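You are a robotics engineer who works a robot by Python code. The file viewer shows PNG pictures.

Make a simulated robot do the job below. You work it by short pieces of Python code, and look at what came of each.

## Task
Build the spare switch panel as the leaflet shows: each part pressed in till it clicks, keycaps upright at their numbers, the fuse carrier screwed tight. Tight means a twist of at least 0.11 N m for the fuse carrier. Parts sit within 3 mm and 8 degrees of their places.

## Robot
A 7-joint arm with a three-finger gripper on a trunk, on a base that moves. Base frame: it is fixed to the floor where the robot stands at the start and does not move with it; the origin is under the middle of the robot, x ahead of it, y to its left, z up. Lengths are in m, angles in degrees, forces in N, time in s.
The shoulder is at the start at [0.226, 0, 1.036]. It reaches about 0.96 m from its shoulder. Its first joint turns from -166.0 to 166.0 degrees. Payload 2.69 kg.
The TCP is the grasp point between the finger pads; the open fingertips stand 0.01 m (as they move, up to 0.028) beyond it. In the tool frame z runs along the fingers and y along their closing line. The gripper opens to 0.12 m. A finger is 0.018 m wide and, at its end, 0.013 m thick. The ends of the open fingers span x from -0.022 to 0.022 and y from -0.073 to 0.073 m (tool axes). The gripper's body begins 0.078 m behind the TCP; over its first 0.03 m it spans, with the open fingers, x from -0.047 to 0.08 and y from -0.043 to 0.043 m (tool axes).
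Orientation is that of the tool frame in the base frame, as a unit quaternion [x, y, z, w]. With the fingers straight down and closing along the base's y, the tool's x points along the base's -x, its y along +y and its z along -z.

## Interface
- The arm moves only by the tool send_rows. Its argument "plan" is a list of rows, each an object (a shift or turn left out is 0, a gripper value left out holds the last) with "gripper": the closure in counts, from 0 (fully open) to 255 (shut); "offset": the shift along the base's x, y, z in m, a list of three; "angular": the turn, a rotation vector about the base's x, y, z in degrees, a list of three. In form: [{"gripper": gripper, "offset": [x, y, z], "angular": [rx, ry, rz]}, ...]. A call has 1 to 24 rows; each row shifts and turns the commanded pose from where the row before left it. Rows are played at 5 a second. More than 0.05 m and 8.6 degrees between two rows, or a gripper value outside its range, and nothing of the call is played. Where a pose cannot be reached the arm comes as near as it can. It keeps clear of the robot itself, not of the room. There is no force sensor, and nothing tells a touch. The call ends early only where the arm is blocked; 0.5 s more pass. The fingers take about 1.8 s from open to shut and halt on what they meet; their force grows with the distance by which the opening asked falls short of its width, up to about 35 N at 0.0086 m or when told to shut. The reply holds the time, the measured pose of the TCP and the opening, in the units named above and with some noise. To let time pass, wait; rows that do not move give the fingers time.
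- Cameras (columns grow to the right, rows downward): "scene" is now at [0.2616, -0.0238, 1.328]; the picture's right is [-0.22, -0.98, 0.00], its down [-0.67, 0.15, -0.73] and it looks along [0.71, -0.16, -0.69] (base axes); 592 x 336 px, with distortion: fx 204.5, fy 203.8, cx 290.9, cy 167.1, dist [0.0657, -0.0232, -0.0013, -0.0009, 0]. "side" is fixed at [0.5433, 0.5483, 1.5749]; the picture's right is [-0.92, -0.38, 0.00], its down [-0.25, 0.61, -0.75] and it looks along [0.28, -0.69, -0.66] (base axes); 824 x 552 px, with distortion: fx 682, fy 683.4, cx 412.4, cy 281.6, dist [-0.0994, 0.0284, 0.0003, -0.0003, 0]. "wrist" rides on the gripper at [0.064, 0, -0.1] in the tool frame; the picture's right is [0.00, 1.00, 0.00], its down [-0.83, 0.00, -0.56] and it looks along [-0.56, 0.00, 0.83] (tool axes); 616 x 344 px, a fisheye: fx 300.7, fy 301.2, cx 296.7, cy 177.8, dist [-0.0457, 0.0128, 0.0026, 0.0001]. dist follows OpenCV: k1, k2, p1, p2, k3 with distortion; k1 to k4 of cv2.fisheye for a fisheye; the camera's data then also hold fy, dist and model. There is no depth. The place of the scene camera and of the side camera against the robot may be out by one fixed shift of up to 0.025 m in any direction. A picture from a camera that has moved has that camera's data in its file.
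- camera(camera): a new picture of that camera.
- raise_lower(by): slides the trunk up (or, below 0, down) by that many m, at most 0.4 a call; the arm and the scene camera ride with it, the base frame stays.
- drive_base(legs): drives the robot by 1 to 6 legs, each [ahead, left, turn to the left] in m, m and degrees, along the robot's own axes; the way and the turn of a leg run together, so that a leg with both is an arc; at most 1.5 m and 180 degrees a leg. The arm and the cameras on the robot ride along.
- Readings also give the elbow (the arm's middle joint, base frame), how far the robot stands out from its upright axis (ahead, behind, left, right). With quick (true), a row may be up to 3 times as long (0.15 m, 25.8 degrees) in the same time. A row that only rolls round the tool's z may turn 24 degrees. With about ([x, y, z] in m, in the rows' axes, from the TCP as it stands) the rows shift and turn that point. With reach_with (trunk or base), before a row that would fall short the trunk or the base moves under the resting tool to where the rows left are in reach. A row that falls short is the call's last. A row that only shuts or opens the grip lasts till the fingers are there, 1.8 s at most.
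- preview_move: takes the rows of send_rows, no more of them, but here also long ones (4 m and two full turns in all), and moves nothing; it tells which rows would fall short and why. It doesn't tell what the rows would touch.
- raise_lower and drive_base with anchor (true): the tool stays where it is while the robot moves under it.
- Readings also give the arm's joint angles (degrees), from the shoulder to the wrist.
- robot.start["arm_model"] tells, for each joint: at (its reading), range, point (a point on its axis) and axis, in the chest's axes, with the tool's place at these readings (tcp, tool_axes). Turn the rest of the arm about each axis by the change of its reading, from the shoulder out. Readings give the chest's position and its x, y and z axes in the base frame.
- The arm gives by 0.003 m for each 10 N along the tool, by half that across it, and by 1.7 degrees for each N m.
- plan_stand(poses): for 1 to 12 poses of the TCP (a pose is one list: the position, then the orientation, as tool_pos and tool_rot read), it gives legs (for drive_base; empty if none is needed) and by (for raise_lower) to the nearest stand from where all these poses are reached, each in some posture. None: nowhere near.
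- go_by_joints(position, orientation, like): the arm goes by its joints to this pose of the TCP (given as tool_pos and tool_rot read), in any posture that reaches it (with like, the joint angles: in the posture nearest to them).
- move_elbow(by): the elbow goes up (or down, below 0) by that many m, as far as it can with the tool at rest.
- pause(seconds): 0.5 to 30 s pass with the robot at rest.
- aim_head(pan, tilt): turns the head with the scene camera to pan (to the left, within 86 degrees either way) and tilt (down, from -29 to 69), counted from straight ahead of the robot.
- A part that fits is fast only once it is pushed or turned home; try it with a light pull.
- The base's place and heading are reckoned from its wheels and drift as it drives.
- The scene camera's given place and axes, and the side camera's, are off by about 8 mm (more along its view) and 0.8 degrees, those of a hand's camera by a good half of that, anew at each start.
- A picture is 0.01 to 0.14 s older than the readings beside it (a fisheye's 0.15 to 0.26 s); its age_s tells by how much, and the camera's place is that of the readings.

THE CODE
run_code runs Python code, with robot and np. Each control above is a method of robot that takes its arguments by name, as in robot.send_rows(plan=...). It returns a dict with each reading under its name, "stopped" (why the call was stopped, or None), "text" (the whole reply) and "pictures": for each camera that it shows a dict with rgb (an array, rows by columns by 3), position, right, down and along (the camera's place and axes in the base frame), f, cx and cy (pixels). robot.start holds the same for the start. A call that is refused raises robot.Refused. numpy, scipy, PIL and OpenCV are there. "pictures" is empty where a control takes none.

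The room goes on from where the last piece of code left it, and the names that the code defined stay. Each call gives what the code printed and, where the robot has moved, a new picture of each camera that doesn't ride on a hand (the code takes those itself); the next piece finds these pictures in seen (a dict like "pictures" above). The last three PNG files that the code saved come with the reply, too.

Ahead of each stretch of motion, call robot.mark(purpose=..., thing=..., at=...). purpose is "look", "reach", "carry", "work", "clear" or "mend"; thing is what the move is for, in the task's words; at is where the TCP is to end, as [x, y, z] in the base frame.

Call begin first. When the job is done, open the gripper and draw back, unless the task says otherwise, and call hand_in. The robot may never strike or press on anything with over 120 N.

Request:
begin()

```text
The code runs in /workdir/runs/start0.
t: 0.0
tool_pos: [0.4494, -0.2239, 1.0837]
tool_rot: [0.0, 1.0, 0.0, 0.0]
width: 0.12
joint angles: [110.6, 108.4, -51.7, 119.5, 127.1, -110.9, 22.4]
elbow: [0.135, -0.3255, 1.17]
trunk travel left (down, up): [-0.613, 0.0]
robot x, y, heading: [-0.0021, -0.0054, 0.1]
stands out: [0.496, 0.306, 0.306, 0.398]
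chest position: [0.1255, -0.0004, 1.0367]
chest axes: [[1.0, 0.0, 0.0], [0.0, 1.0, 0.0], [0.0, 0.0, 1.0]]
head pan, tilt: [-12.7, 43.4]
at 0 s; pictures: scene, side
```

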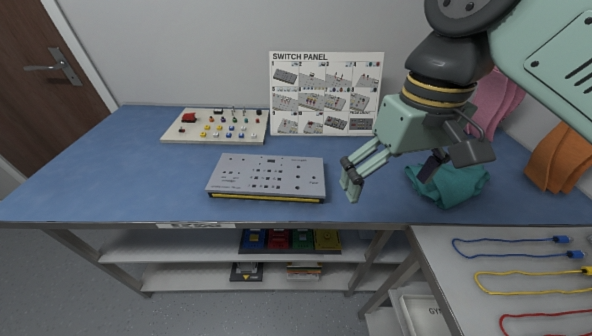

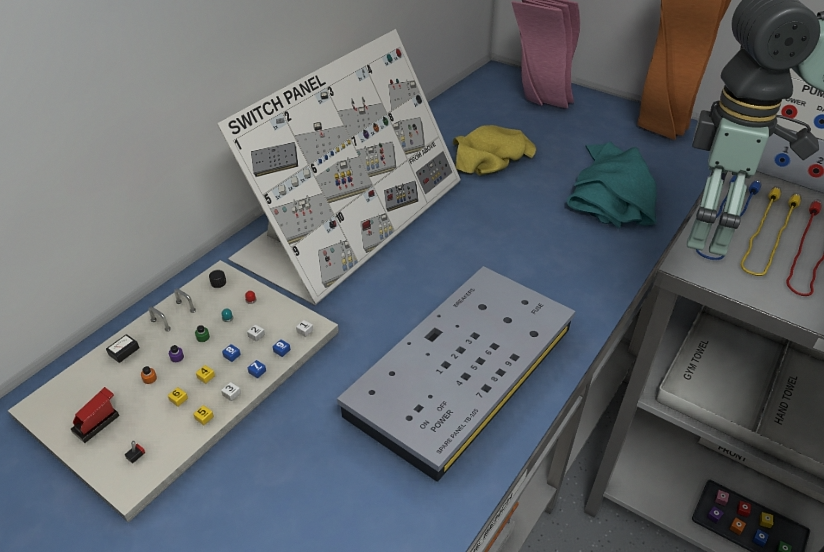

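```python
import cv2, json
from PIL import Image
print(robot.start.keys())
print({k:v for k,v in robot.start.items() if k not in('pictures','text')})
for k,p in robot.start['pictures'].items():
    print(k,{a:b for a,b in p.items() if a!='rgb'})
r=robot.camera(camera='wrist')
p=r['pictures']['wrist'];print({a:b for a,b in p.items() if a!='rgb'})
Image.fromarray(p['rgb']).save('w.png')
s=robot.start['pictures']['side']['rgb']
Image.fromarray(s[20:320,200:480]).resize((1120,1200),Image.LANCZOS).save('a.png')
Image.fromarray(s[240:530,0:360]).resize((1440,1160),Image.LANCZOS).save('b.png')
```

```text
dict_keys(['stopped', 'text', 't', 'tool_pos', 'tool_rot', 'width', 'joint angles', 'elbow', 'trunk travel left (down, up)', 'robot x, y, heading', 'stands out', 'chest position', 'chest axes', 'head pan, tilt', 'pictures', 'arm_model'])
{'stopped': None, 't': 0.0, 'tool_pos': [0.4494, -0.2239, 1.0837], 'tool_rot': [0.0, 1.0, 0.0, 0.0], 'width': 0.12, 'joint angles': [110.6, 108.4, -51.7, 119.5, 127.1, -110.9, 22.4], 'elbow': [0.135, -0.3255, 1.17], 'trunk travel left (down, up)': [-0.613, 0.0], 'robot x, y, heading': [-0.0021, -0.0054, 0.1], 'stands out': [0.496, 0.306, 0.306, 0.398], 'chest position': [0.1255, -0.0004, 1.0367], 'chest axes': [[1.0, 0.0, 0.0], [0.0, 1.0, 0.0], [0.0, 0.0, 1.0]], 'head pan, tilt': [-12.7, 43.4], 'arm_model': {'at': [110.56, 108.36, -51.72, 119.46, 127.1, -110.92, 22.44], 'range': [[-164.0, 164.0], [-66.0, 124.0], [-147.0, 147.0], [2.0, 147.0], [-164.0, 164.0], [-115.0, 115.0], [-172.0, 172.0]], 'point': [[0.1, 0.0, 0.1], [0.1, 0.0, 0.0], [0.064, -0.096, 0.034], [0.0083, -0.3232, 0.1341], [0.1115, -0.3111, 0.1951], [0.3229, -0.224, 0.2826], [0.3229, -0.2239, 0.2126]], 'axis': [[0.0, 0.0, -1.0], [-0.9363, 0.3512, 0.0], [-0.3334, -0.8887, 0.3149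], [-0.4933, 0.449, 0.745], [0.8635, 0.356, 0.3572], [0.3812, -0.9245, -0.0001], [0.0, 0.0001, -1.0]], 'slides': [False, False, False, False, False, False, False], 'tcp': [0.3229, -0.2239, 0.0472], 'tool_axes': [[-1.0, 0.0006, 0.0], [0.0006, 1.0, 0.0001], [0.0, 0.0001, -1.0]]}}
scene {'position': array([ 0.2616, -0.0238,  1.328 ]), 'right': array([-0.2198, -0.9755,  0.    ]), 'down': array([-0.6705,  0.1511, -0.7263]), 'along': array([ 0.7086, -0.1597, -0.6873]), 'f': 204.5, 'cx': 290.9, 'cy': 167.1, 'fy': 203.8, 'dist': array([ 0.0657, -0.0232, -0.0013, -0.0009,  0.    ]), 'model': 'radial', 'age_s': 0.022}
wrist {'position': array([ 0.3852, -0.2244,  1.1835]), 'right': array([-0.0043,  1.    , -0.001 ]), 'down': array([0.8307, 0.0041, 0.5567]), 'along': array([ 0.5567,  0.0016, -0.8307]), 'f': 300.7, 'cx': 296.7, 'cy': 177.8, 'fy': 301.2, 'dist': array([-0.0457,  0.0128,  0.0026,  0.0001]), 'model': 'fisheye', 'age_s': 0.191}
side {'position': array([0.5433, 0.5483, 1.5749]), 'right': array([-0.9247, -0.3806,  0.    ]), 'down': array([-0.2524,  0.6131, -0.7486]), 'along': array([ 0.2849, -0.6922, -0.663 ]), 'f': 682.0, 'cx': 412.4, 'cy': 281.6, 'fy': 683.4, 'dist': array([-0.0994,  0.0284,  0.0003, -0.0003,  0.    ]), 'model': 'radial', 'age_s': 0.035}
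{'position': array([ 0.3852, -0.2244,  1.1835]), 'right': array([-0.0043,  1.    , -0.001 ]), 'down': array([0.8307, 0.0041, 0.5567]), 'along': array([ 0.5567,  0.0016, -0.8307]), 'f': 300.7, 'cx': 296.7, 'cy': 177.8, 'fy': 301.2, 'dist': array([-0.0457,  0.0128,  0.0026,  0.0001]), 'model': 'fisheye', 'age_s': 0.191}
at 0 s; pictures: w.png, a.png, b.png
```

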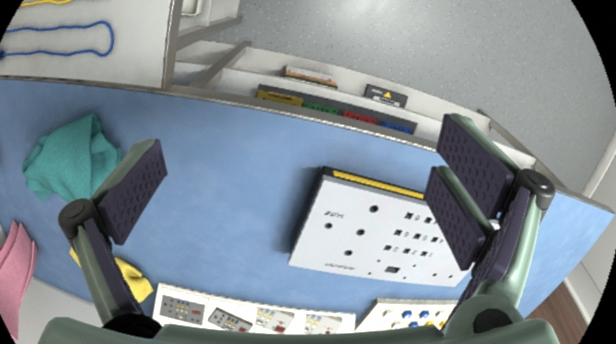

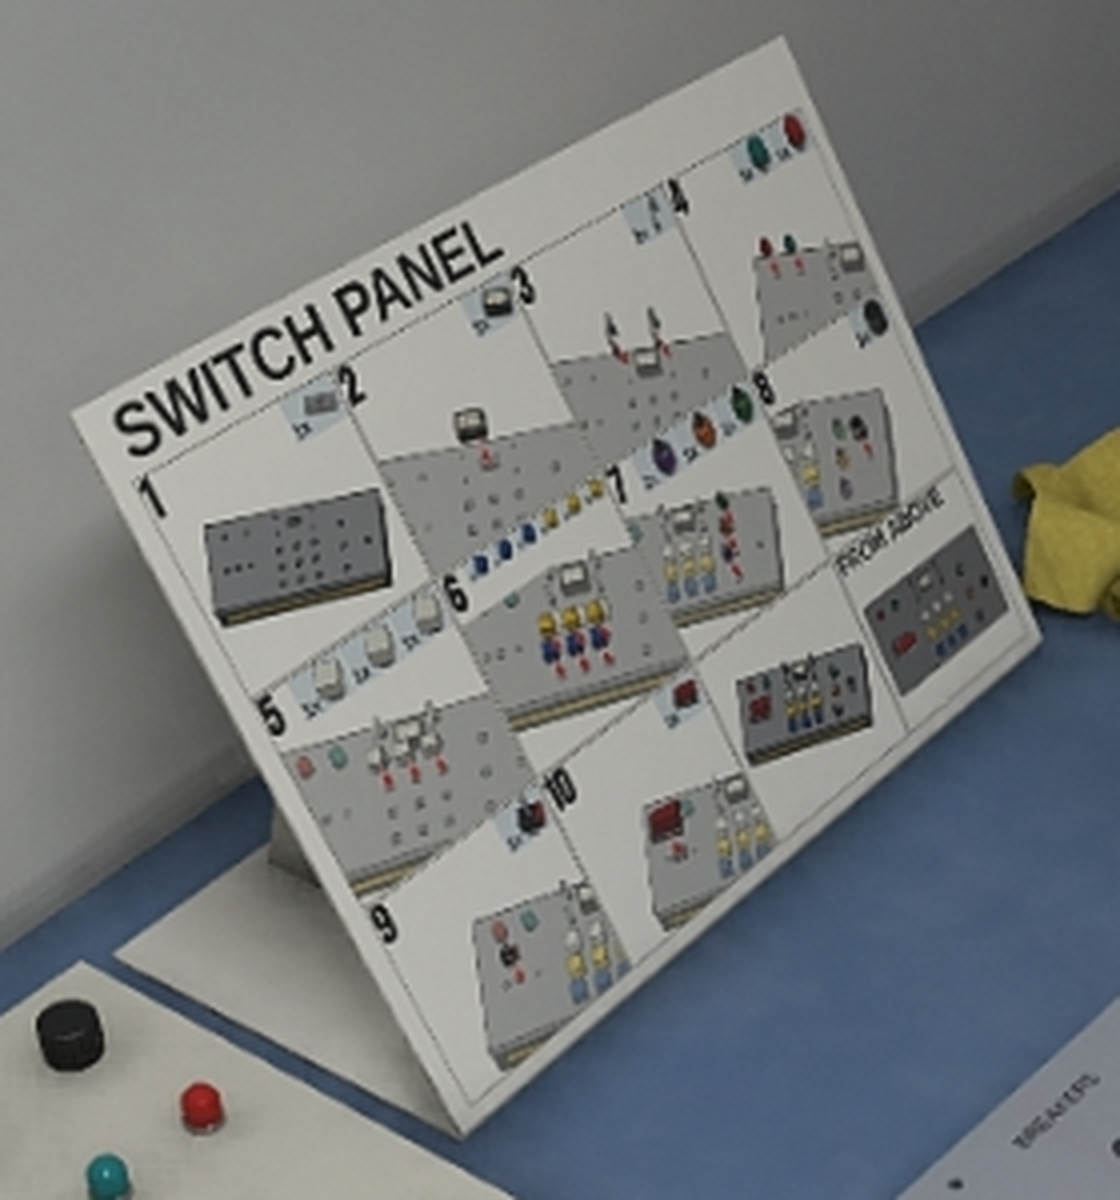

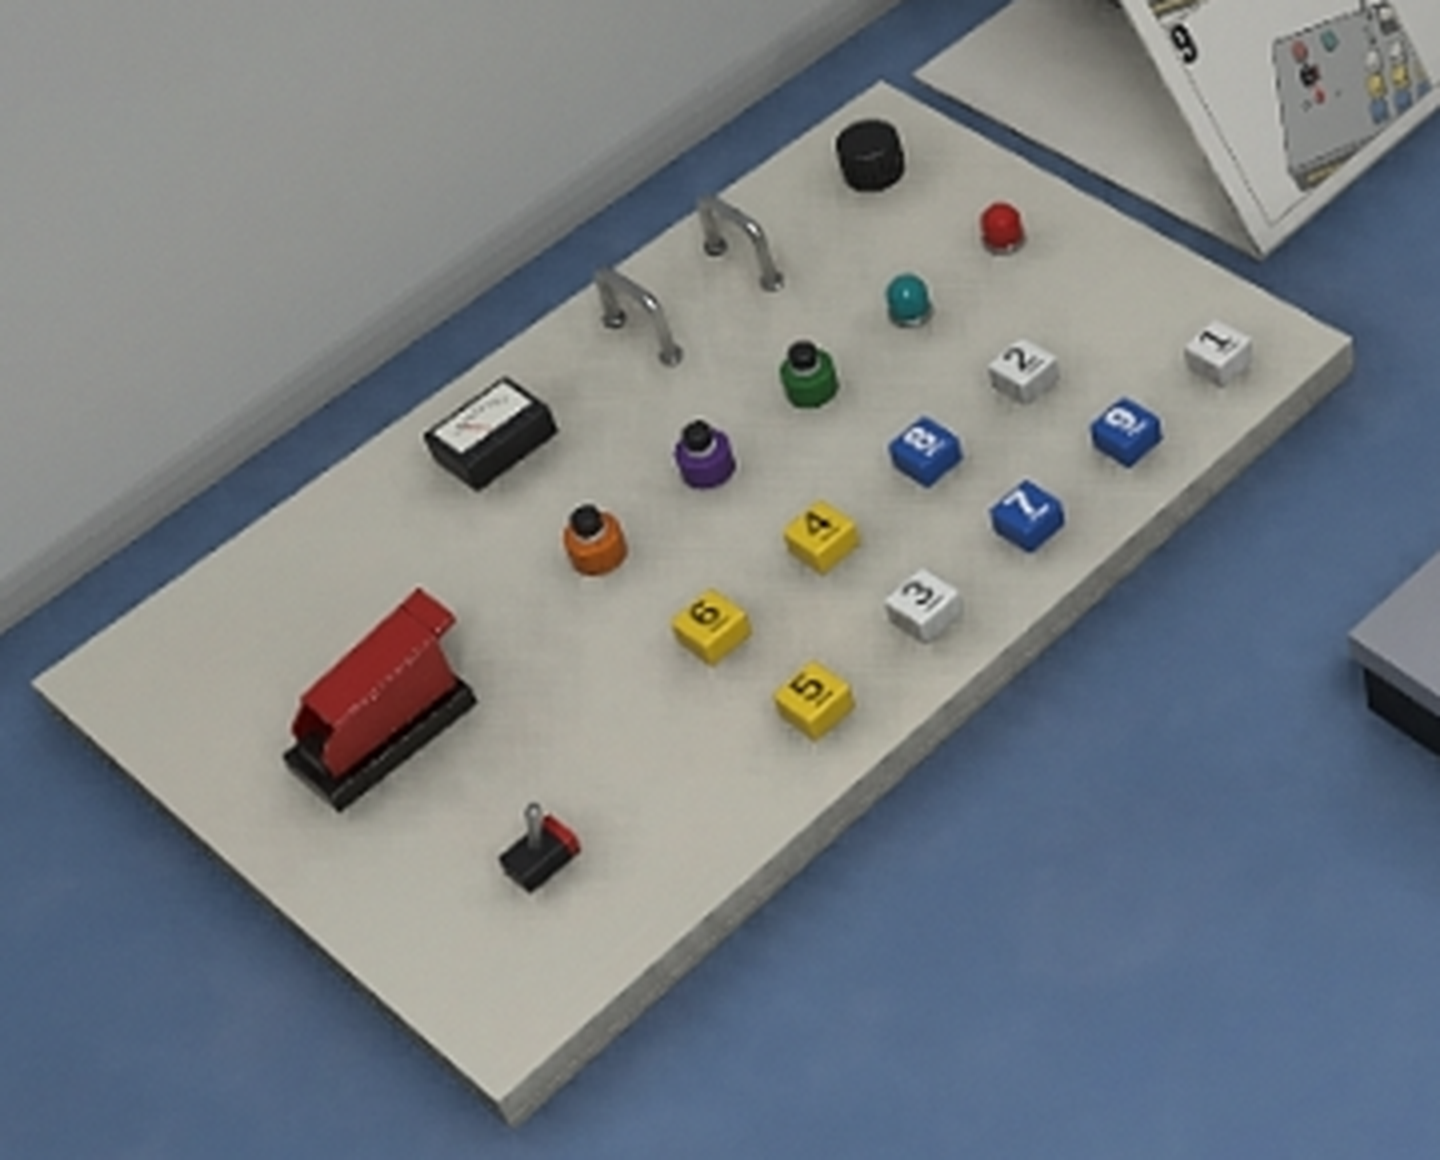

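```python
import time
def grab(cam,n=1):
    ps=[robot.camera(camera=cam)['pictures'][cam] for _ in range(n)]
    p=dict(ps[-1]); p['rgb']=np.mean([q['rgb'].astype(np.float32) for q in ps],0)
    p['position']=np.mean([q['position'] for q in ps],0)
    for k in('right','down','along'):
        v=np.mean([q[k] for q in ps],0); p[k]=v/np.linalg.norm(v)
    return p
def Rof(p): 
    R=np.array([p['right'],p['down'],p['along']],float)
    u,s,vt=np.linalg.svd(R); return u@vt
def Kof(p): return np.array([[p['f'],0,p['cx']],[0,p['fy'],p['cy']],[0,0,1.]])
def proj(p,X):
    X=np.asarray(X,float); sh=X.shape[:-1]; Xc=(X.reshape(-1,3)-p['position'])@Rof(p).T
    d=p['dist']
    if p['model']=='fisheye':
        r=np.hypot(Xc[:,0],Xc[:,1])+1e-12; th=np.arctan2(r,Xc[:,2]); t2=th*th
        td=th*(1+t2*(d[0]+t2*(d[1]+t2*(d[2]+t2*d[3])))); x=Xc[:,0]/r*td; y=Xc[:,1]/r*td
    else:
        a=Xc[:,0]/Xc[:,2]; b=Xc[:,1]/Xc[:,2]; r2=a*a+b*b; k=1+r2*(d[0]+r2*(d[1]+r2*d[4]))
        x=a*k+2*d[2]*a*b+d[3]*(r2+2*a*a); y=b*k+d[2]*(r2+2*b*b)+2*d[3]*a*b
    return np.stack([p['f']*x+p['cx'],p['fy']*y+p['cy']],-1).reshape(sh+(2,))
def ray(p,uv):
    uv=np.asarray(uv,float).reshape(-1,2)
    if p['model']=='fisheye':
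        d=p['dist']; x=(uv[:,0]-p['cx'])/p['f']; y=(uv[:,1]-p['cy'])/p['fy']; td=np.hypot(x,y)+1e-12; th=td.copy()
        for _ in range(20):
            t2=th*th; th=td/(1+t2*(d[0]+t2*(d[1]+t2*(d[2]+t2*d[3]))))
        v=np.stack([x/td*np.sin(th),y/td*np.sin(th),np.cos(th)],-1)
    else:
        n=cv2.undistortPointsIter(uv.reshape(-1,1,2),Kof(p),np.array(p['dist']),None,None,(3,50,1e-10)).reshape(-1,2)
        v=np.c_[n,np.ones(len(n))]; v/=np.linalg.norm(v,axis=1,keepdims=True)
    return v@Rof(p)
def onz(p,uv,z):
    v=ray(p,uv); t=(z-p['position'][2])/v[:,2]; o=p['position']+v*t[:,None]
    return o[0] if np.ndim(uv)==1 else o
def tri(ps,uvs):
    A=np.zeros((3,3));b=np.zeros(3);L=[]
    for p,uv in zip(ps,uvs):
        v=ray(p,uv)[0];M=np.eye(3)-np.outer(v,v);A+=M;b+=M@p['position'];L.append((M,p['position']))
    X=np.linalg.solve(A,b); return X,[np.linalg.norm(M@(X-o)) for M,o in L]
def save(im,name,s=1,box=None,interp=cv2.INTER_CUBIC):
    if isinstance(im,dict): im=im['rgb']
    if box is not None: im=im[box[1]:box[3],box[0]:box[2]]
    im=cv2.resize(np.asarray(im,np.float32),None,fx=s,fy=s,interpolation=interp)
    Image.fromarray(np.clip(im,0,255).astype(np.uint8)).save(name)
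t0=time.time()
S0=grab('side',12); C0=grab('scene',12); W0=grab('wrist',6)
print(time.time()-t0)
def rect(p,quad,w,h):
    H=cv2.getPerspectiveTransform(np.float32([[0,0],[w,0],[w,h],[0,h]]),np.float32(quad))
    return cv2.warpPerspective(p['rgb'].astype(np.float32),H,(w,h),flags=cv2.INTER_LANCZOS4|cv2.WARP_INVERSE_MAP)
save(rect(S0,[[217.5,122.5],[395,28.5],[460,179],[315,303.5]],1600,1150),'a.png')
save(C0,'b.png',5,(150,40,400,215))
save(S0,'c.png',5,(325,255,590,490))
```

```text
20.72480845451355
at 0 s; pictures: a.png, b.png, c.png
```

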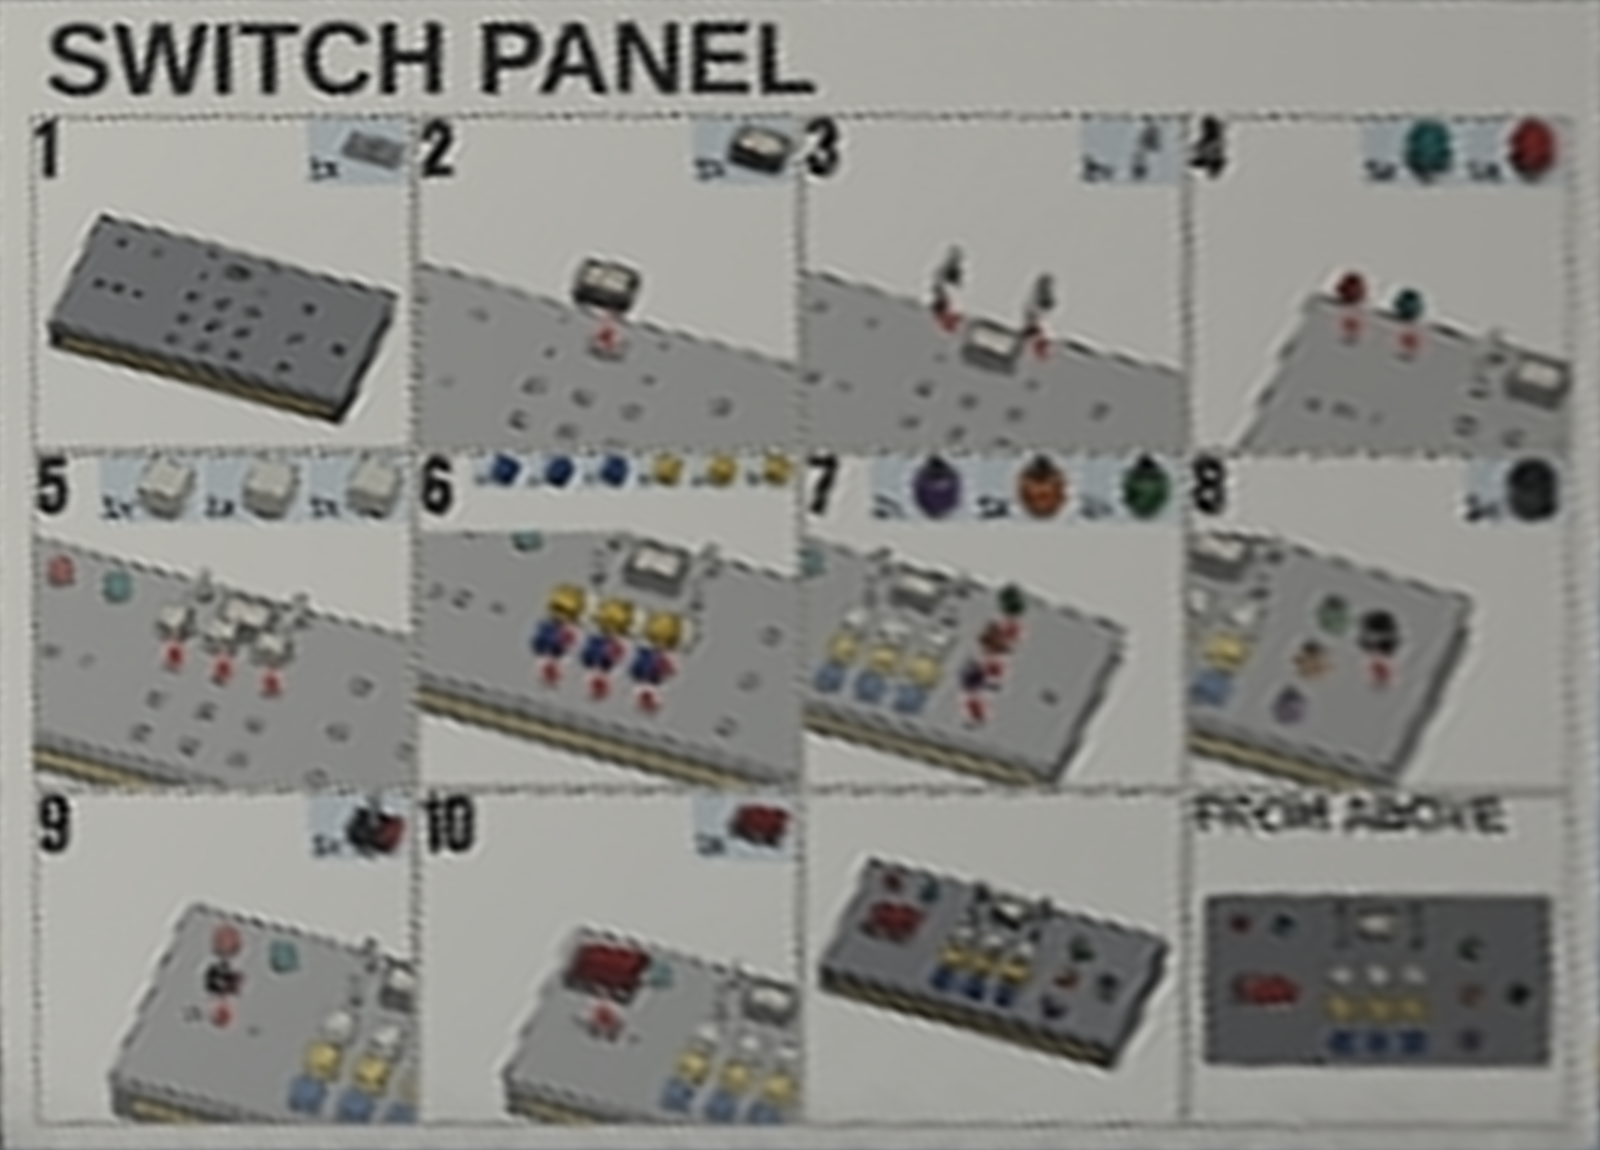

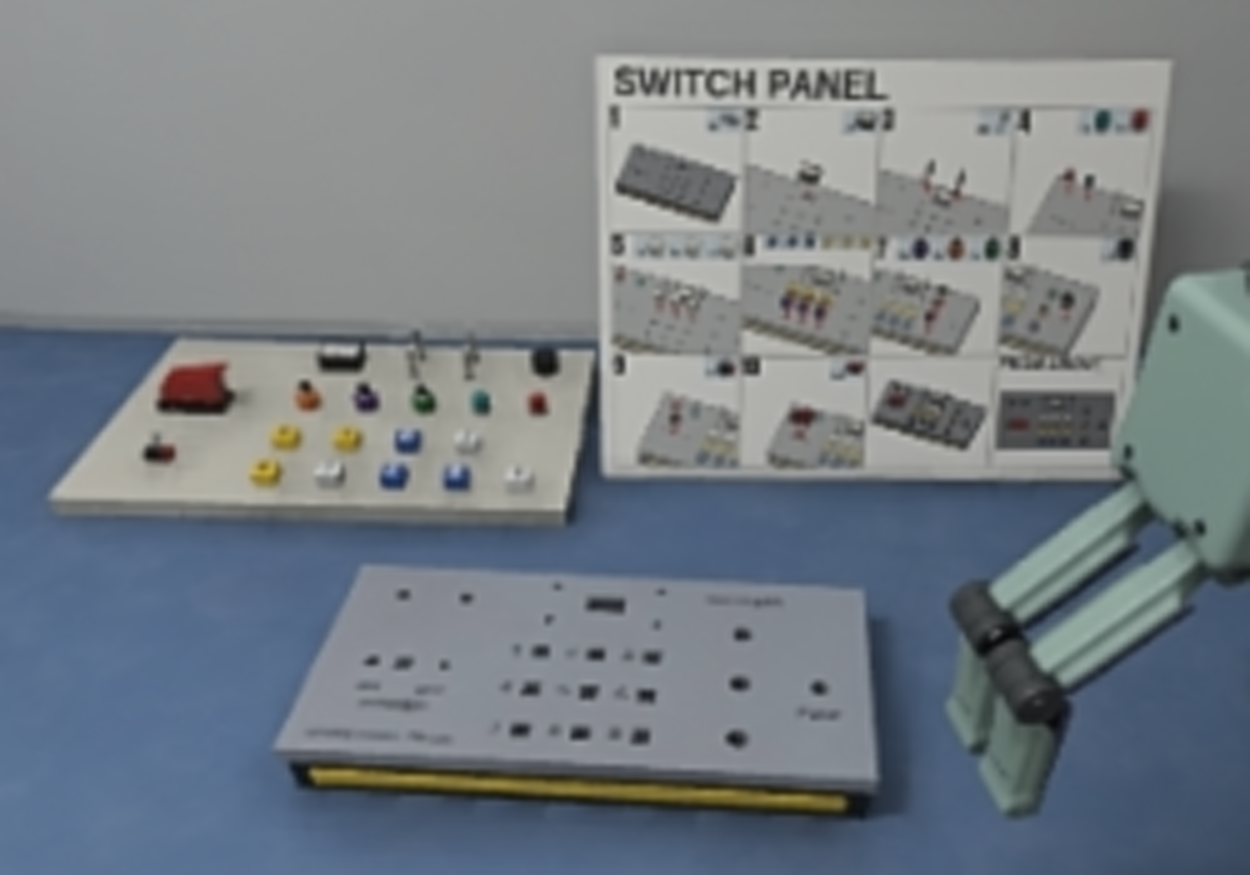

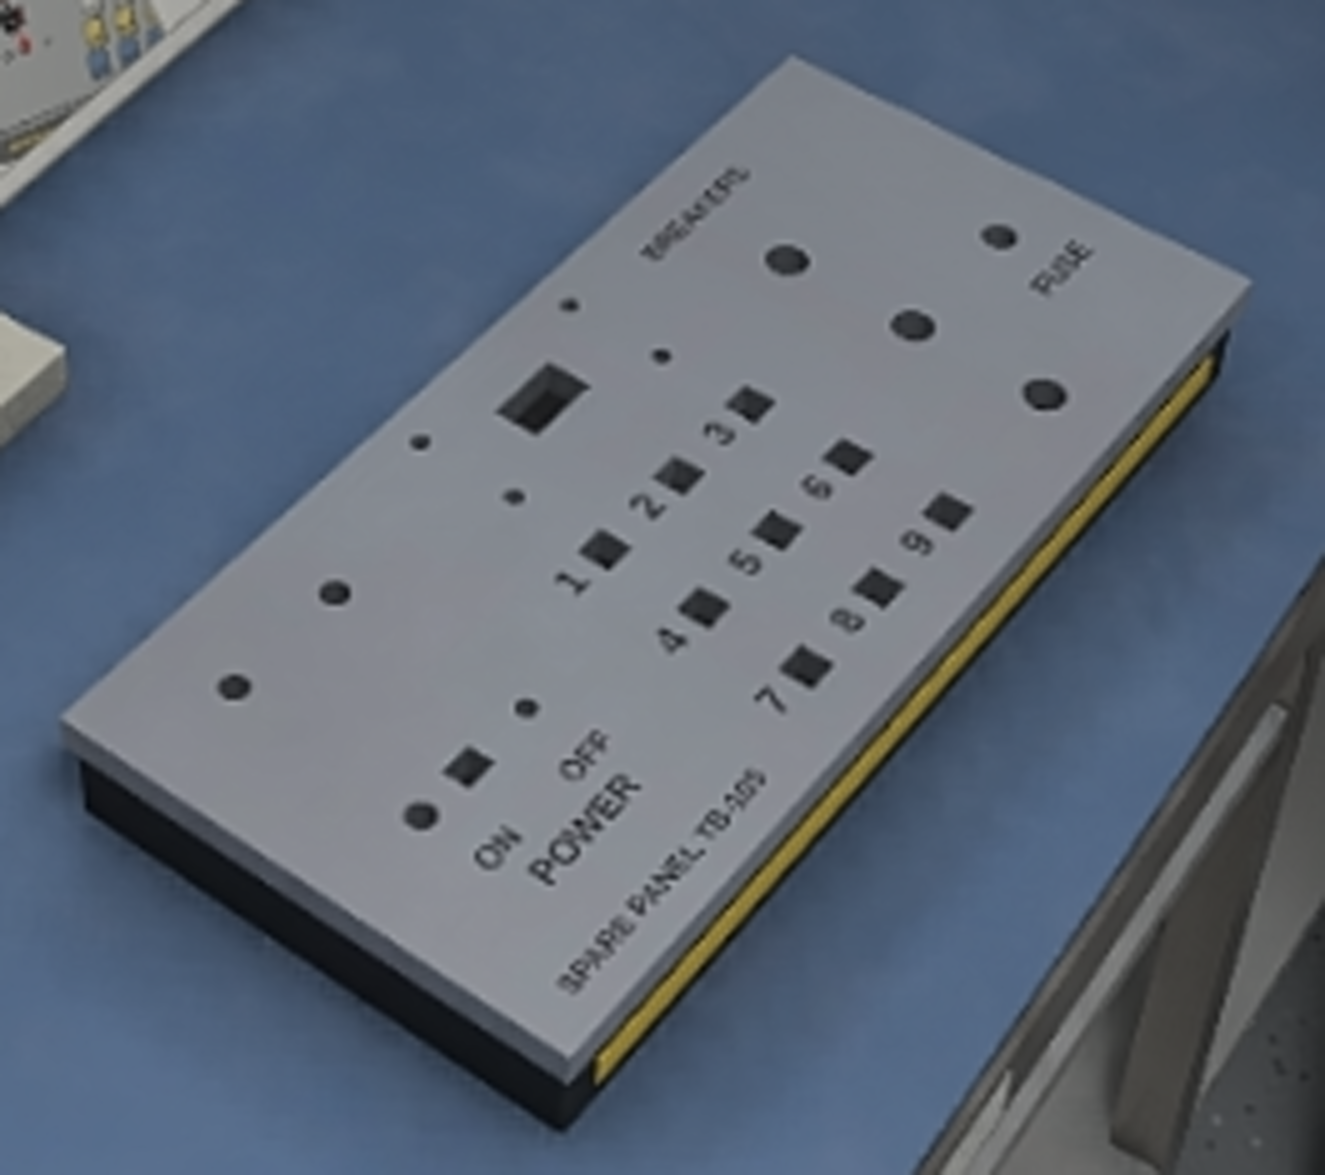

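```python
np.set_printoptions(precision=4,suppress=True,linewidth=160)
def U(u,v,s,b): return np.array([(u+.5)/s-.5+b[0],(v+.5)/s-.5+b[1]])
sp=lambda u,v:U(u,v,5,(325,255)); cp=lambda u,v:U(u,v,5,(150,40)); st=lambda u,v:U(u,v,4,(0,240))
pts={'pBL':(sp(62,718),cp(361,566)),'pBR':(sp(793,56),cp(863,591)),'pFR':(sp(1251,283),cp(879,779)),'pFL':(sp(568,1058),cp(274,749)),
'k1':(sp(604,550),cp(540,652)),'k9':(sp(948,511),cp(640,736)),'k7':(sp(806,667),cp(520,730)),'fuse':(sp(998,237),cp(819,688)),'lampR':(sp(234,687),cp(403,595)),'meter':(sp(543,399),cp(605,605)),
'tBL':(st(33,683),cp(178,340)),'tBR':(st(882,82),cp(597,352)),'tFR':(st(1352,340),cp(567,513)),'tFL':(st(510,1103),cp(50,497)),
'K5':(st(812,690),cp(265,468)),'K1':(st(1218,342),cp(518,472)),'Fuse':(st(870,142),cp(544,353)),'Meter':(st(479,416),cp(341,349)),
'lTL':(np.array([217.5,122.5]),cp(597,57)),'lTR':(np.array([395,28.5]),cp(1172,61)),'lBL':(np.array([315,303.5]),cp(603,477))}
P={}
for k,(a,b) in pts.items():
    X,e=tri([S0,C0],[a,b]);P[k]=X;print(k,X,np.round(e,4))
for a,b in[('pBL','pBR'),('pFL','pFR'),('pBL','pFL'),('tBL','tBR'),('tFL','tFR'),('tBL','tFL')]:
    d=P[a]-P[b];print(a,b,np.linalg.norm(d),np.degrees(np.arctan2(d[1],d[0])))
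save(W0,'a.png',3)
```

```text
pBL [0.8368 0.0819 0.891 ] [0.0048 0.0048]
pBR [ 0.7481 -0.2432  0.8832] [0.0056 0.0056]
pFR [ 0.5926 -0.1982  0.8837] [0.0045 0.0045]
pFL [0.6827 0.1256 0.8903] [0.0045 0.0045]
k1 [ 0.7303 -0.0257  0.8885] [0.0048 0.0048]
k9 [ 0.6491 -0.0741  0.8882] [0.0048 0.0048]
k7 [ 0.6679 -0.0079  0.8889] [0.0046 0.0046]
fuse [ 0.6661 -0.1866  0.885 ] [0.0051 0.0051]
lampR [0.8012 0.0553 0.8903] [0.0046 0.0046]
meter [ 0.7656 -0.0716  0.8882] [0.0048 0.0048]
tBL [1.2429 0.2555 0.8662] [0.0042 0.0042]
tBR [ 1.1611 -0.1222  0.8579] [0.0052 0.0052]
tFR [ 0.9123 -0.0625  0.8586] [0.0055 0.0055]
tFL [0.9937 0.3114 0.8688] [0.0023 0.0023]
K5 [0.9925 0.1585 0.8765] [0.0041 0.0041]
K1 [ 0.949  -0.0301  0.8753] [0.0042 0.0042]
Fuse [ 1.1265 -0.0703  0.8795] [0.0042 0.0042]
Meter [1.1722 0.1066 0.8786] [0.0043 0.0043]
lTL [ 1.1204 -0.1357  1.1125] [0.0039 0.0039]
lTR [ 1.0333 -0.5577  1.1063] [0.0054 0.0054]
lBL [ 0.9709 -0.0987  0.8479] [0.006 0.006]
pBL pBR 0.3370921688703191 74.73079027729165
pFL pFR 0.3360773374588892 74.44820922799431
pBL pFL 0.16024636348265067 -15.817378466084367
tBL tBR 0.38645606419508277 77.77917541224768
tFL tFR 0.38283206744841614 77.72376065062356
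tBL tFL 0.25537217247924787 -12.661271040327811
at 0 s; pictures: a.png
```

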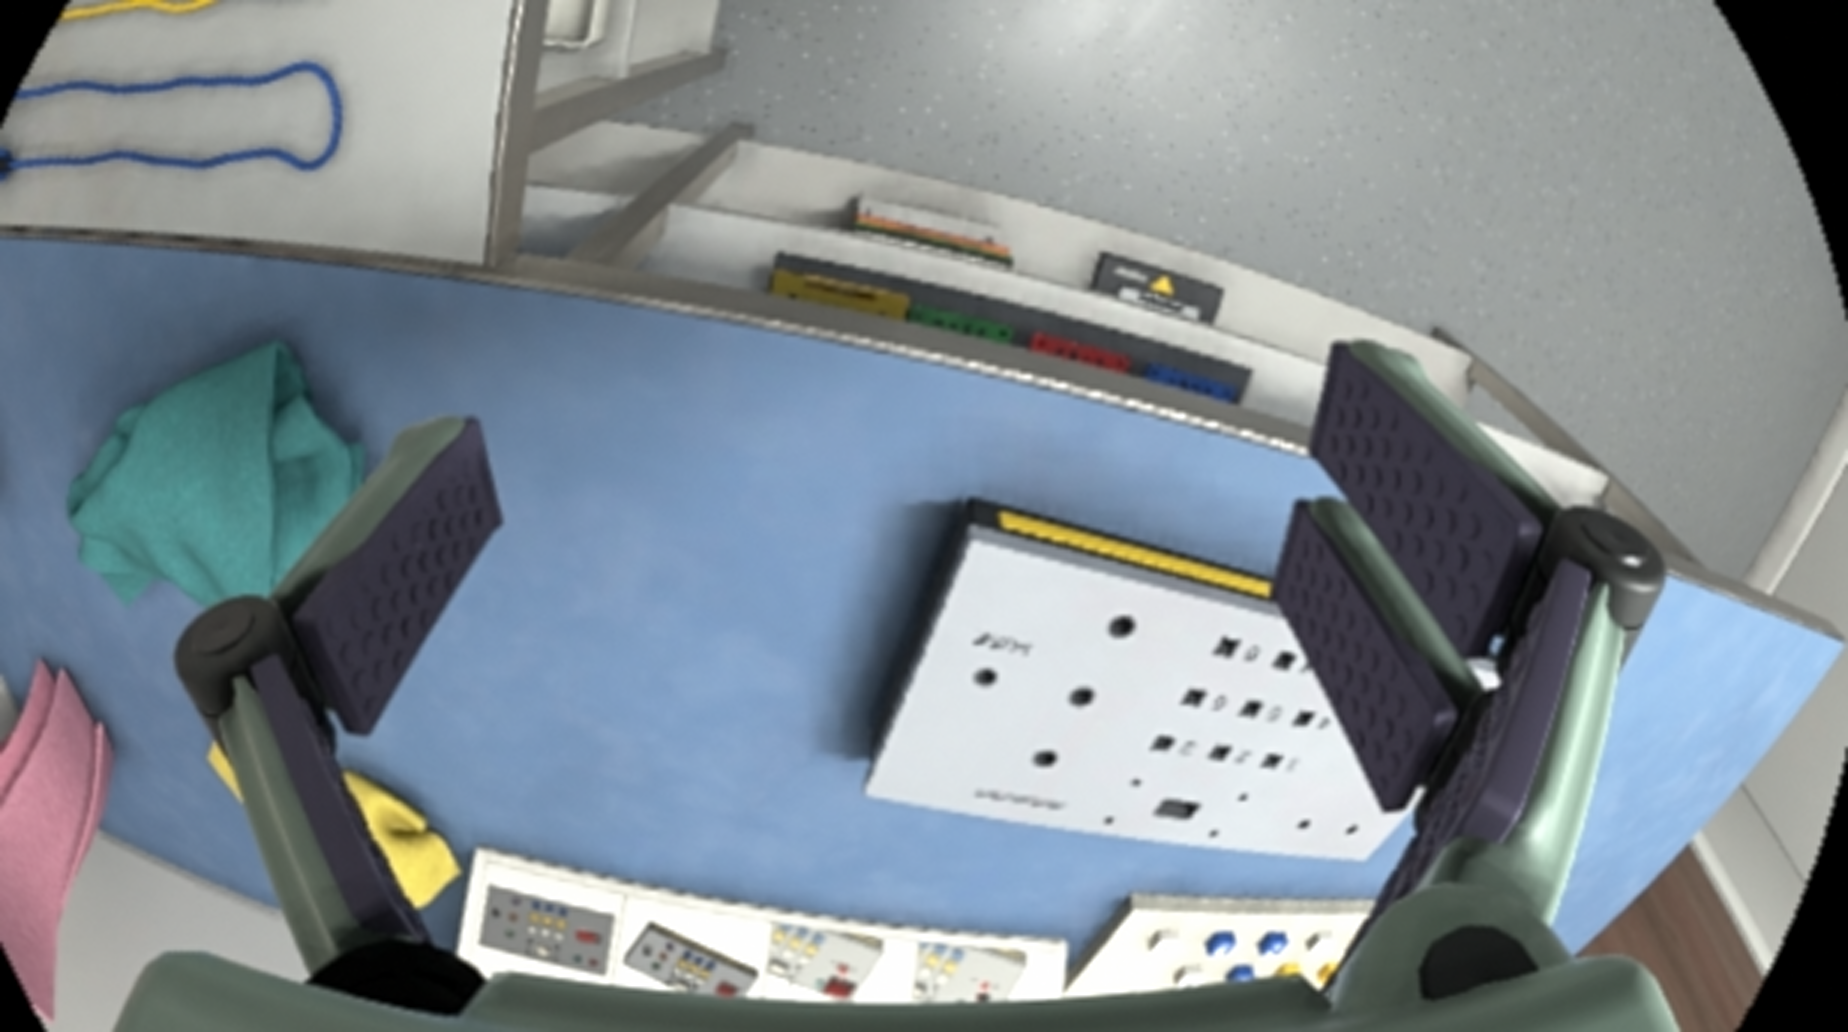

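```python
from scipy.spatial.transform import Rotation as Rot
wp=lambda u,v:U(u,v,3,(0,0))
for k,w in {'pBR':wp(867,794),'pFR':wp(972,526),'pBL':wp(1366,859),'k9':wp(1227,647),'fuse':wp(985,677),'meter':wp(1177,809),'lampR':wp(1352,829),'k1':wp(1272,762),'tFR':wp(1133,909),'K1':wp(1162,942)}.items():
    a,b=pts[k]; print(k,tri([S0,W0],[a,w]),tri([S0,C0,W0],[a,b,w])[0])
a=np.radians(-12.7); Rt=np.array([[np.cos(a),-np.sin(a),0],[np.sin(a),np.cos(a),0],[0,0,1]])
for uv in [(0,221),(100,222),(250,223),(405,224),(410,227),(484,336),(590,227)]:
    X=onz(C0,uv,0.85);print(uv,X,X@Rt)
for uv in [wp(10,235),wp(500,275),wp(1000,365),wp(1300,445),wp(490,265),wp(515,5)]:
    X=onz(W0,uv,0.85);print(uv,X,X@Rt)
for uv in [(148,298),(348,296),(362,320)]:
    X=onz(C0,uv,0.0);print('floor',uv,X,X@Rt)
def qdown(yaw): return (Rot.from_euler('z',yaw,degrees=True)*Rot.from_quat([0,1,0,0])).as_quat()
poses=[list(P[k]+[0,0,dz])+list(qdown(-13)) for k in('Meter','Fuse','k7','k9','fuse') for dz in(0,0.06)]
print(robot.plan_stand(poses=[[float(x) for x in p] for p in poses]))
save(C0,'a.png',3)
```

```text
pBR (array([ 0.7463, -0.2376,  0.8897]), [np.float64(0.004621258281194181), np.float64(0.004621258281194162)]) [ 0.7452 -0.2385  0.8867]
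pFR (array([ 0.5889, -0.1944,  0.8859]), [np.float64(0.00762258609814562), np.float64(0.0076225860981454)]) [ 0.5885 -0.1945  0.8851]
pBL (array([0.8353, 0.0831, 0.8941]), [np.float64(0.004501598593338872), np.float64(0.004501598593339007)]) [0.8346 0.0833 0.8922]
k9 (array([ 0.6475, -0.0719,  0.8918]), [np.float64(0.0050993374484616175), np.float64(0.005099337448461697)]) [ 0.6465 -0.0718  0.89  ]
fuse (array([ 0.6647, -0.1833,  0.8892]), [np.float64(0.004933969112484393), np.float64(0.004933969112484179)]) [ 0.6638 -0.1835  0.887 ]
meter (array([ 0.7643, -0.0695,  0.8917]), [np.float64(0.004434466362747785), np.float64(0.004434466362747836)]) [ 0.7634 -0.0695  0.8896]
lampR (array([0.7996, 0.0569, 0.8934]), [np.float64(0.00457348649055951), np.float64(0.004573486490559516)]) [0.7988 0.0569 0.8916]
k1 (array([ 0.7288, -0.0232,  0.8927]), [np.float64(0.004434246875078332), np.float64(0.004434246875078503)]) [ 0.7278 -0.0235  0.8906]
tFR (array([ 0.91  , -0.0591,  0.8647]), [np.float64(0.004212422215224887), np.float64(0.004212422215224882)]) [ 0.9091 -0.0596  0.8616]
K1 (array([ 0.9485, -0.0307,  0.8735]), [np.float64(0.005453116824699708), np.float64(0.005453116824699584)]) [ 0.9482 -0.0296  0.8731]
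(0, 221) [0.7194 0.6378 0.85  ] [0.5616 0.7803 0.85  ]
(100, 222) [0.6606 0.3876 0.85  ] [0.5592 0.5233 0.85  ]
(250, 223) [0.5691 0.0168 0.85  ] [0.5515 0.1415 0.85  ]
(405, 224) [ 0.4796 -0.3755  0.85  ] [ 0.5504 -0.2609  0.85  ]
(410, 227) [ 0.4694 -0.3824  0.85  ] [ 0.542  -0.2699  0.85  ]
(484, 336) [ 0.2522 -0.3727  0.85  ] [ 0.328  -0.3081  0.85  ]
(590, 227) [ 0.3705 -0.824   0.85  ] [ 0.5426 -0.7224  0.85  ]
[ 3. 78.] [ 0.4091 -0.7195  0.85  ] [ 0.5572 -0.612   0.85  ]
[166.3333  91.3333] [ 0.4819 -0.3844  0.85  ] [ 0.5546 -0.269   0.85  ]
[333.     121.3333] [ 0.5266 -0.1803  0.85  ] [ 0.5534 -0.0601  0.85  ]
[433. 148.] [ 0.5592 -0.039   0.85  ] [0.5541 0.0849 0.85  ]
[163.  88.] [ 0.4771 -0.3883  0.85  ] [ 0.5508 -0.2739  0.85  ]
[171.3333   1.3333] [ 0.3713 -0.3656  0.85  ] [ 0.4425 -0.275   0.85  ]
floor (148, 298) [0.7764 0.6648 0.    ] [0.6112 0.8192 0.    ]
floor (348, 296) [ 0.5345 -0.4126  0.    ] [ 0.6121 -0.285   0.    ]
floor (362, 320) [ 0.4203 -0.4377  0.    ] [ 0.5063 -0.3346  0.    ]
{'stopped': None, 'text': 'legs: [[0.375, 0.375, 0.0], [0.0, 0.0, -15.0]]\nby: 0.0', 'legs': [[0.375, 0.375, 0.0], [0.0, 0.0, -15.0]], 'by': 0.0, 'pictures': {}}
at 0 s; pictures: scene, side, a.png
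```

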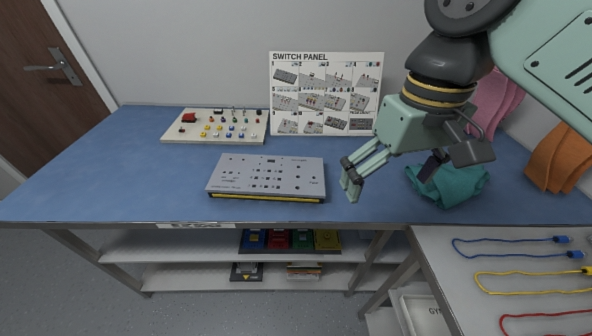

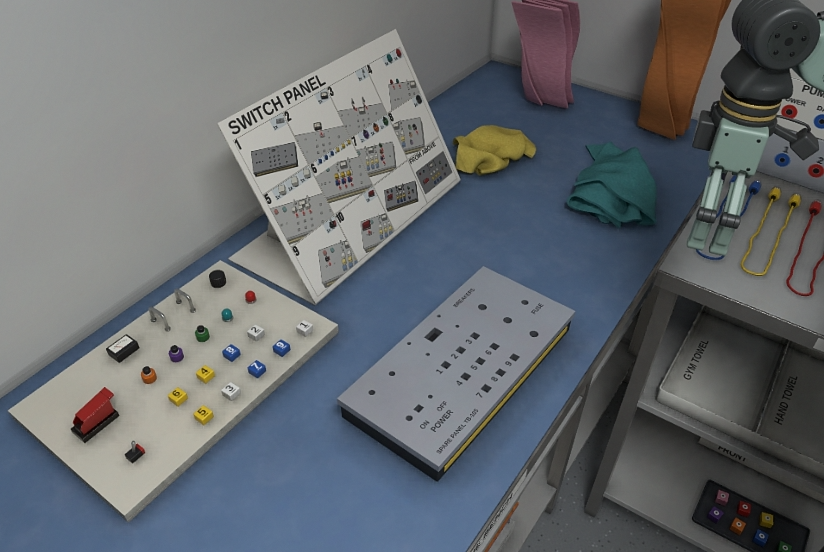

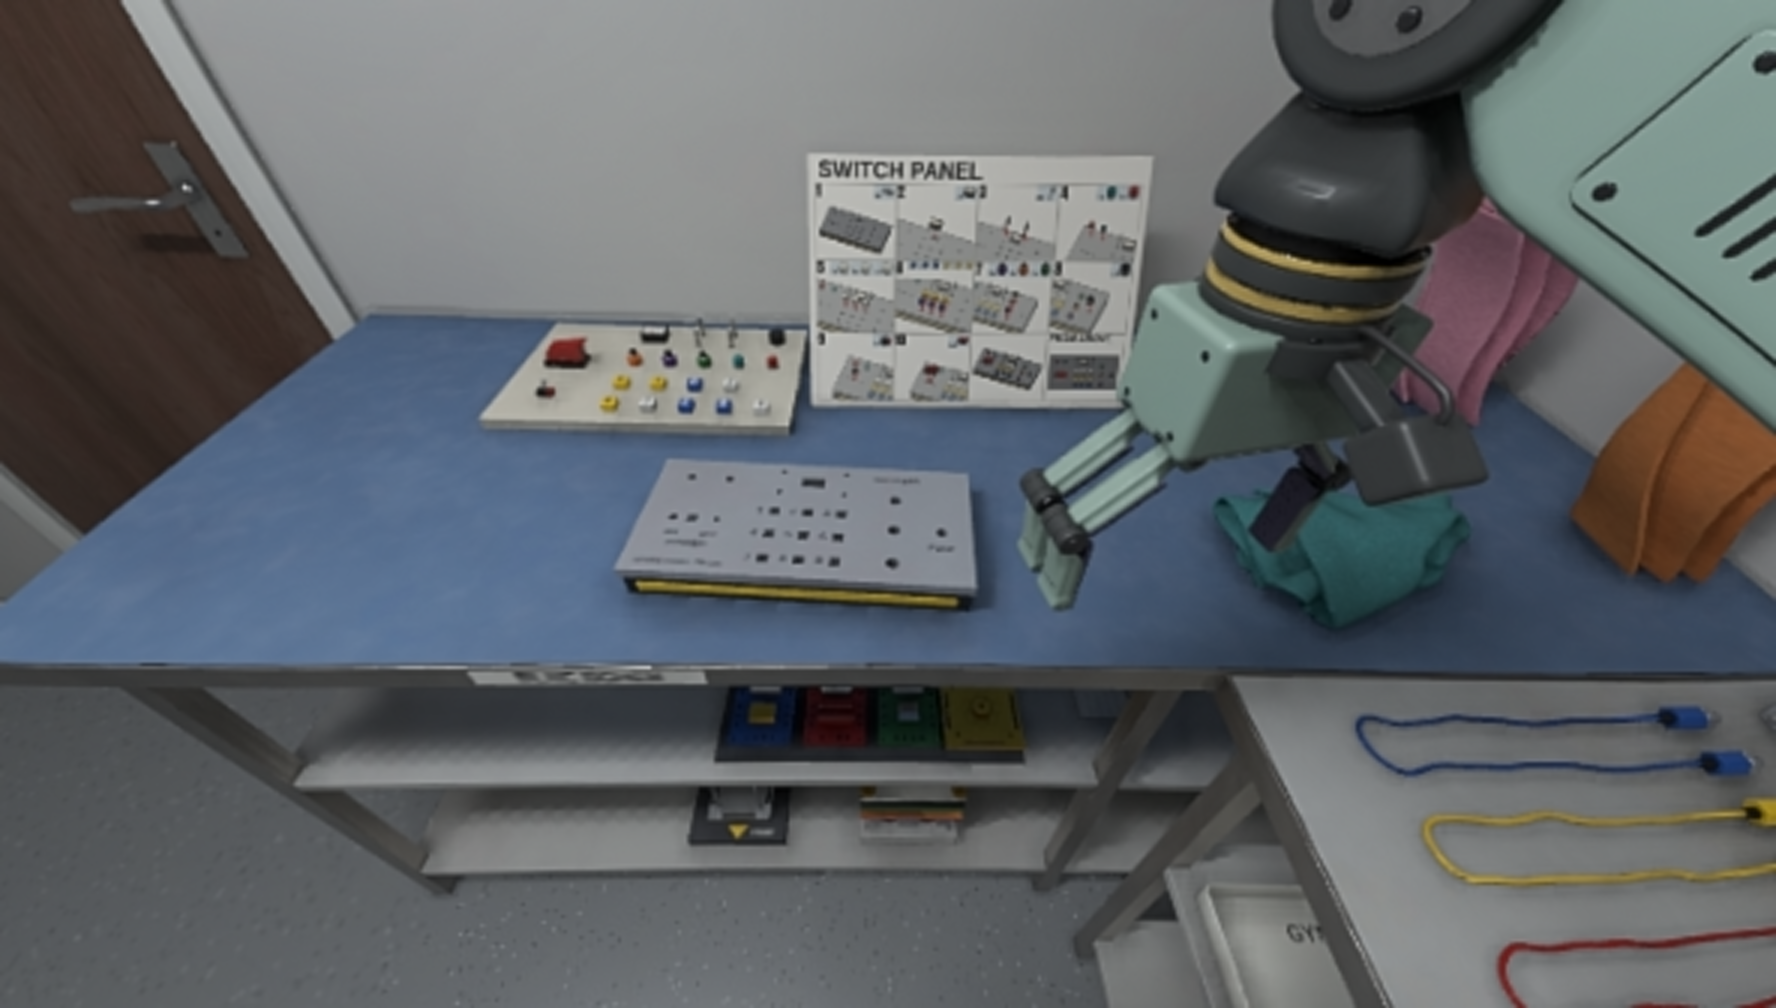

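```python
tgt=Rt@np.array([0.255,0.31,0]); d=tgt[:2]-np.array([-0.0021,-0.0054]); th=np.radians(-12.8)
c,s=np.cos(-th/2),np.sin(-th/2); leg=np.array([[c,-s],[s,c]])@d/np.sinc(th/2/np.pi)
end=Rt@np.array([0.255+0.4515,0.31-0.2185,1.0837])
robot.mark(purpose='reach',thing='meter',at=[float(x) for x in end])
r=robot.drive_base(legs=[[float(leg[0]),float(leg[1]),-12.8]])
print(r['text'])
def state():
    return robot.camera(camera='wrist')
r=state(); print({k:v for k,v in r.items() if k!='pictures'})
W1=grab('wrist',4); save(W1,'a.png',3)
```

```text
t: 2.9
tool_pos: [0.7039, -0.0698, 1.0825]
tool_rot: [0.111, 0.994, 0.0, 0.001]
width: 0.12
joint angles: [110.6, 108.4, -51.7, 119.5, 127.1, -110.9, 22.4]
elbow: [0.3765, -0.0975, 1.1705]
trunk travel left (down, up): [-0.613, 0.0]
robot x, y, heading: [0.3171, 0.2489, -12.6]
stands out: [0.496, 0.306, 0.306, 0.399]
chest position: [0.4395, 0.221, 1.0362]
chest axes: [[0.9752, -0.2213, 0.0003], [0.2213, 0.9752, 0.0005], [-0.0004, -0.0004, 1.0]]
head pan, tilt: [-12.7, 43.4]
{'stopped': None, 'text': 'taken', 'taken': ''}
at 3 s; pictures: scene, side, a.png
```

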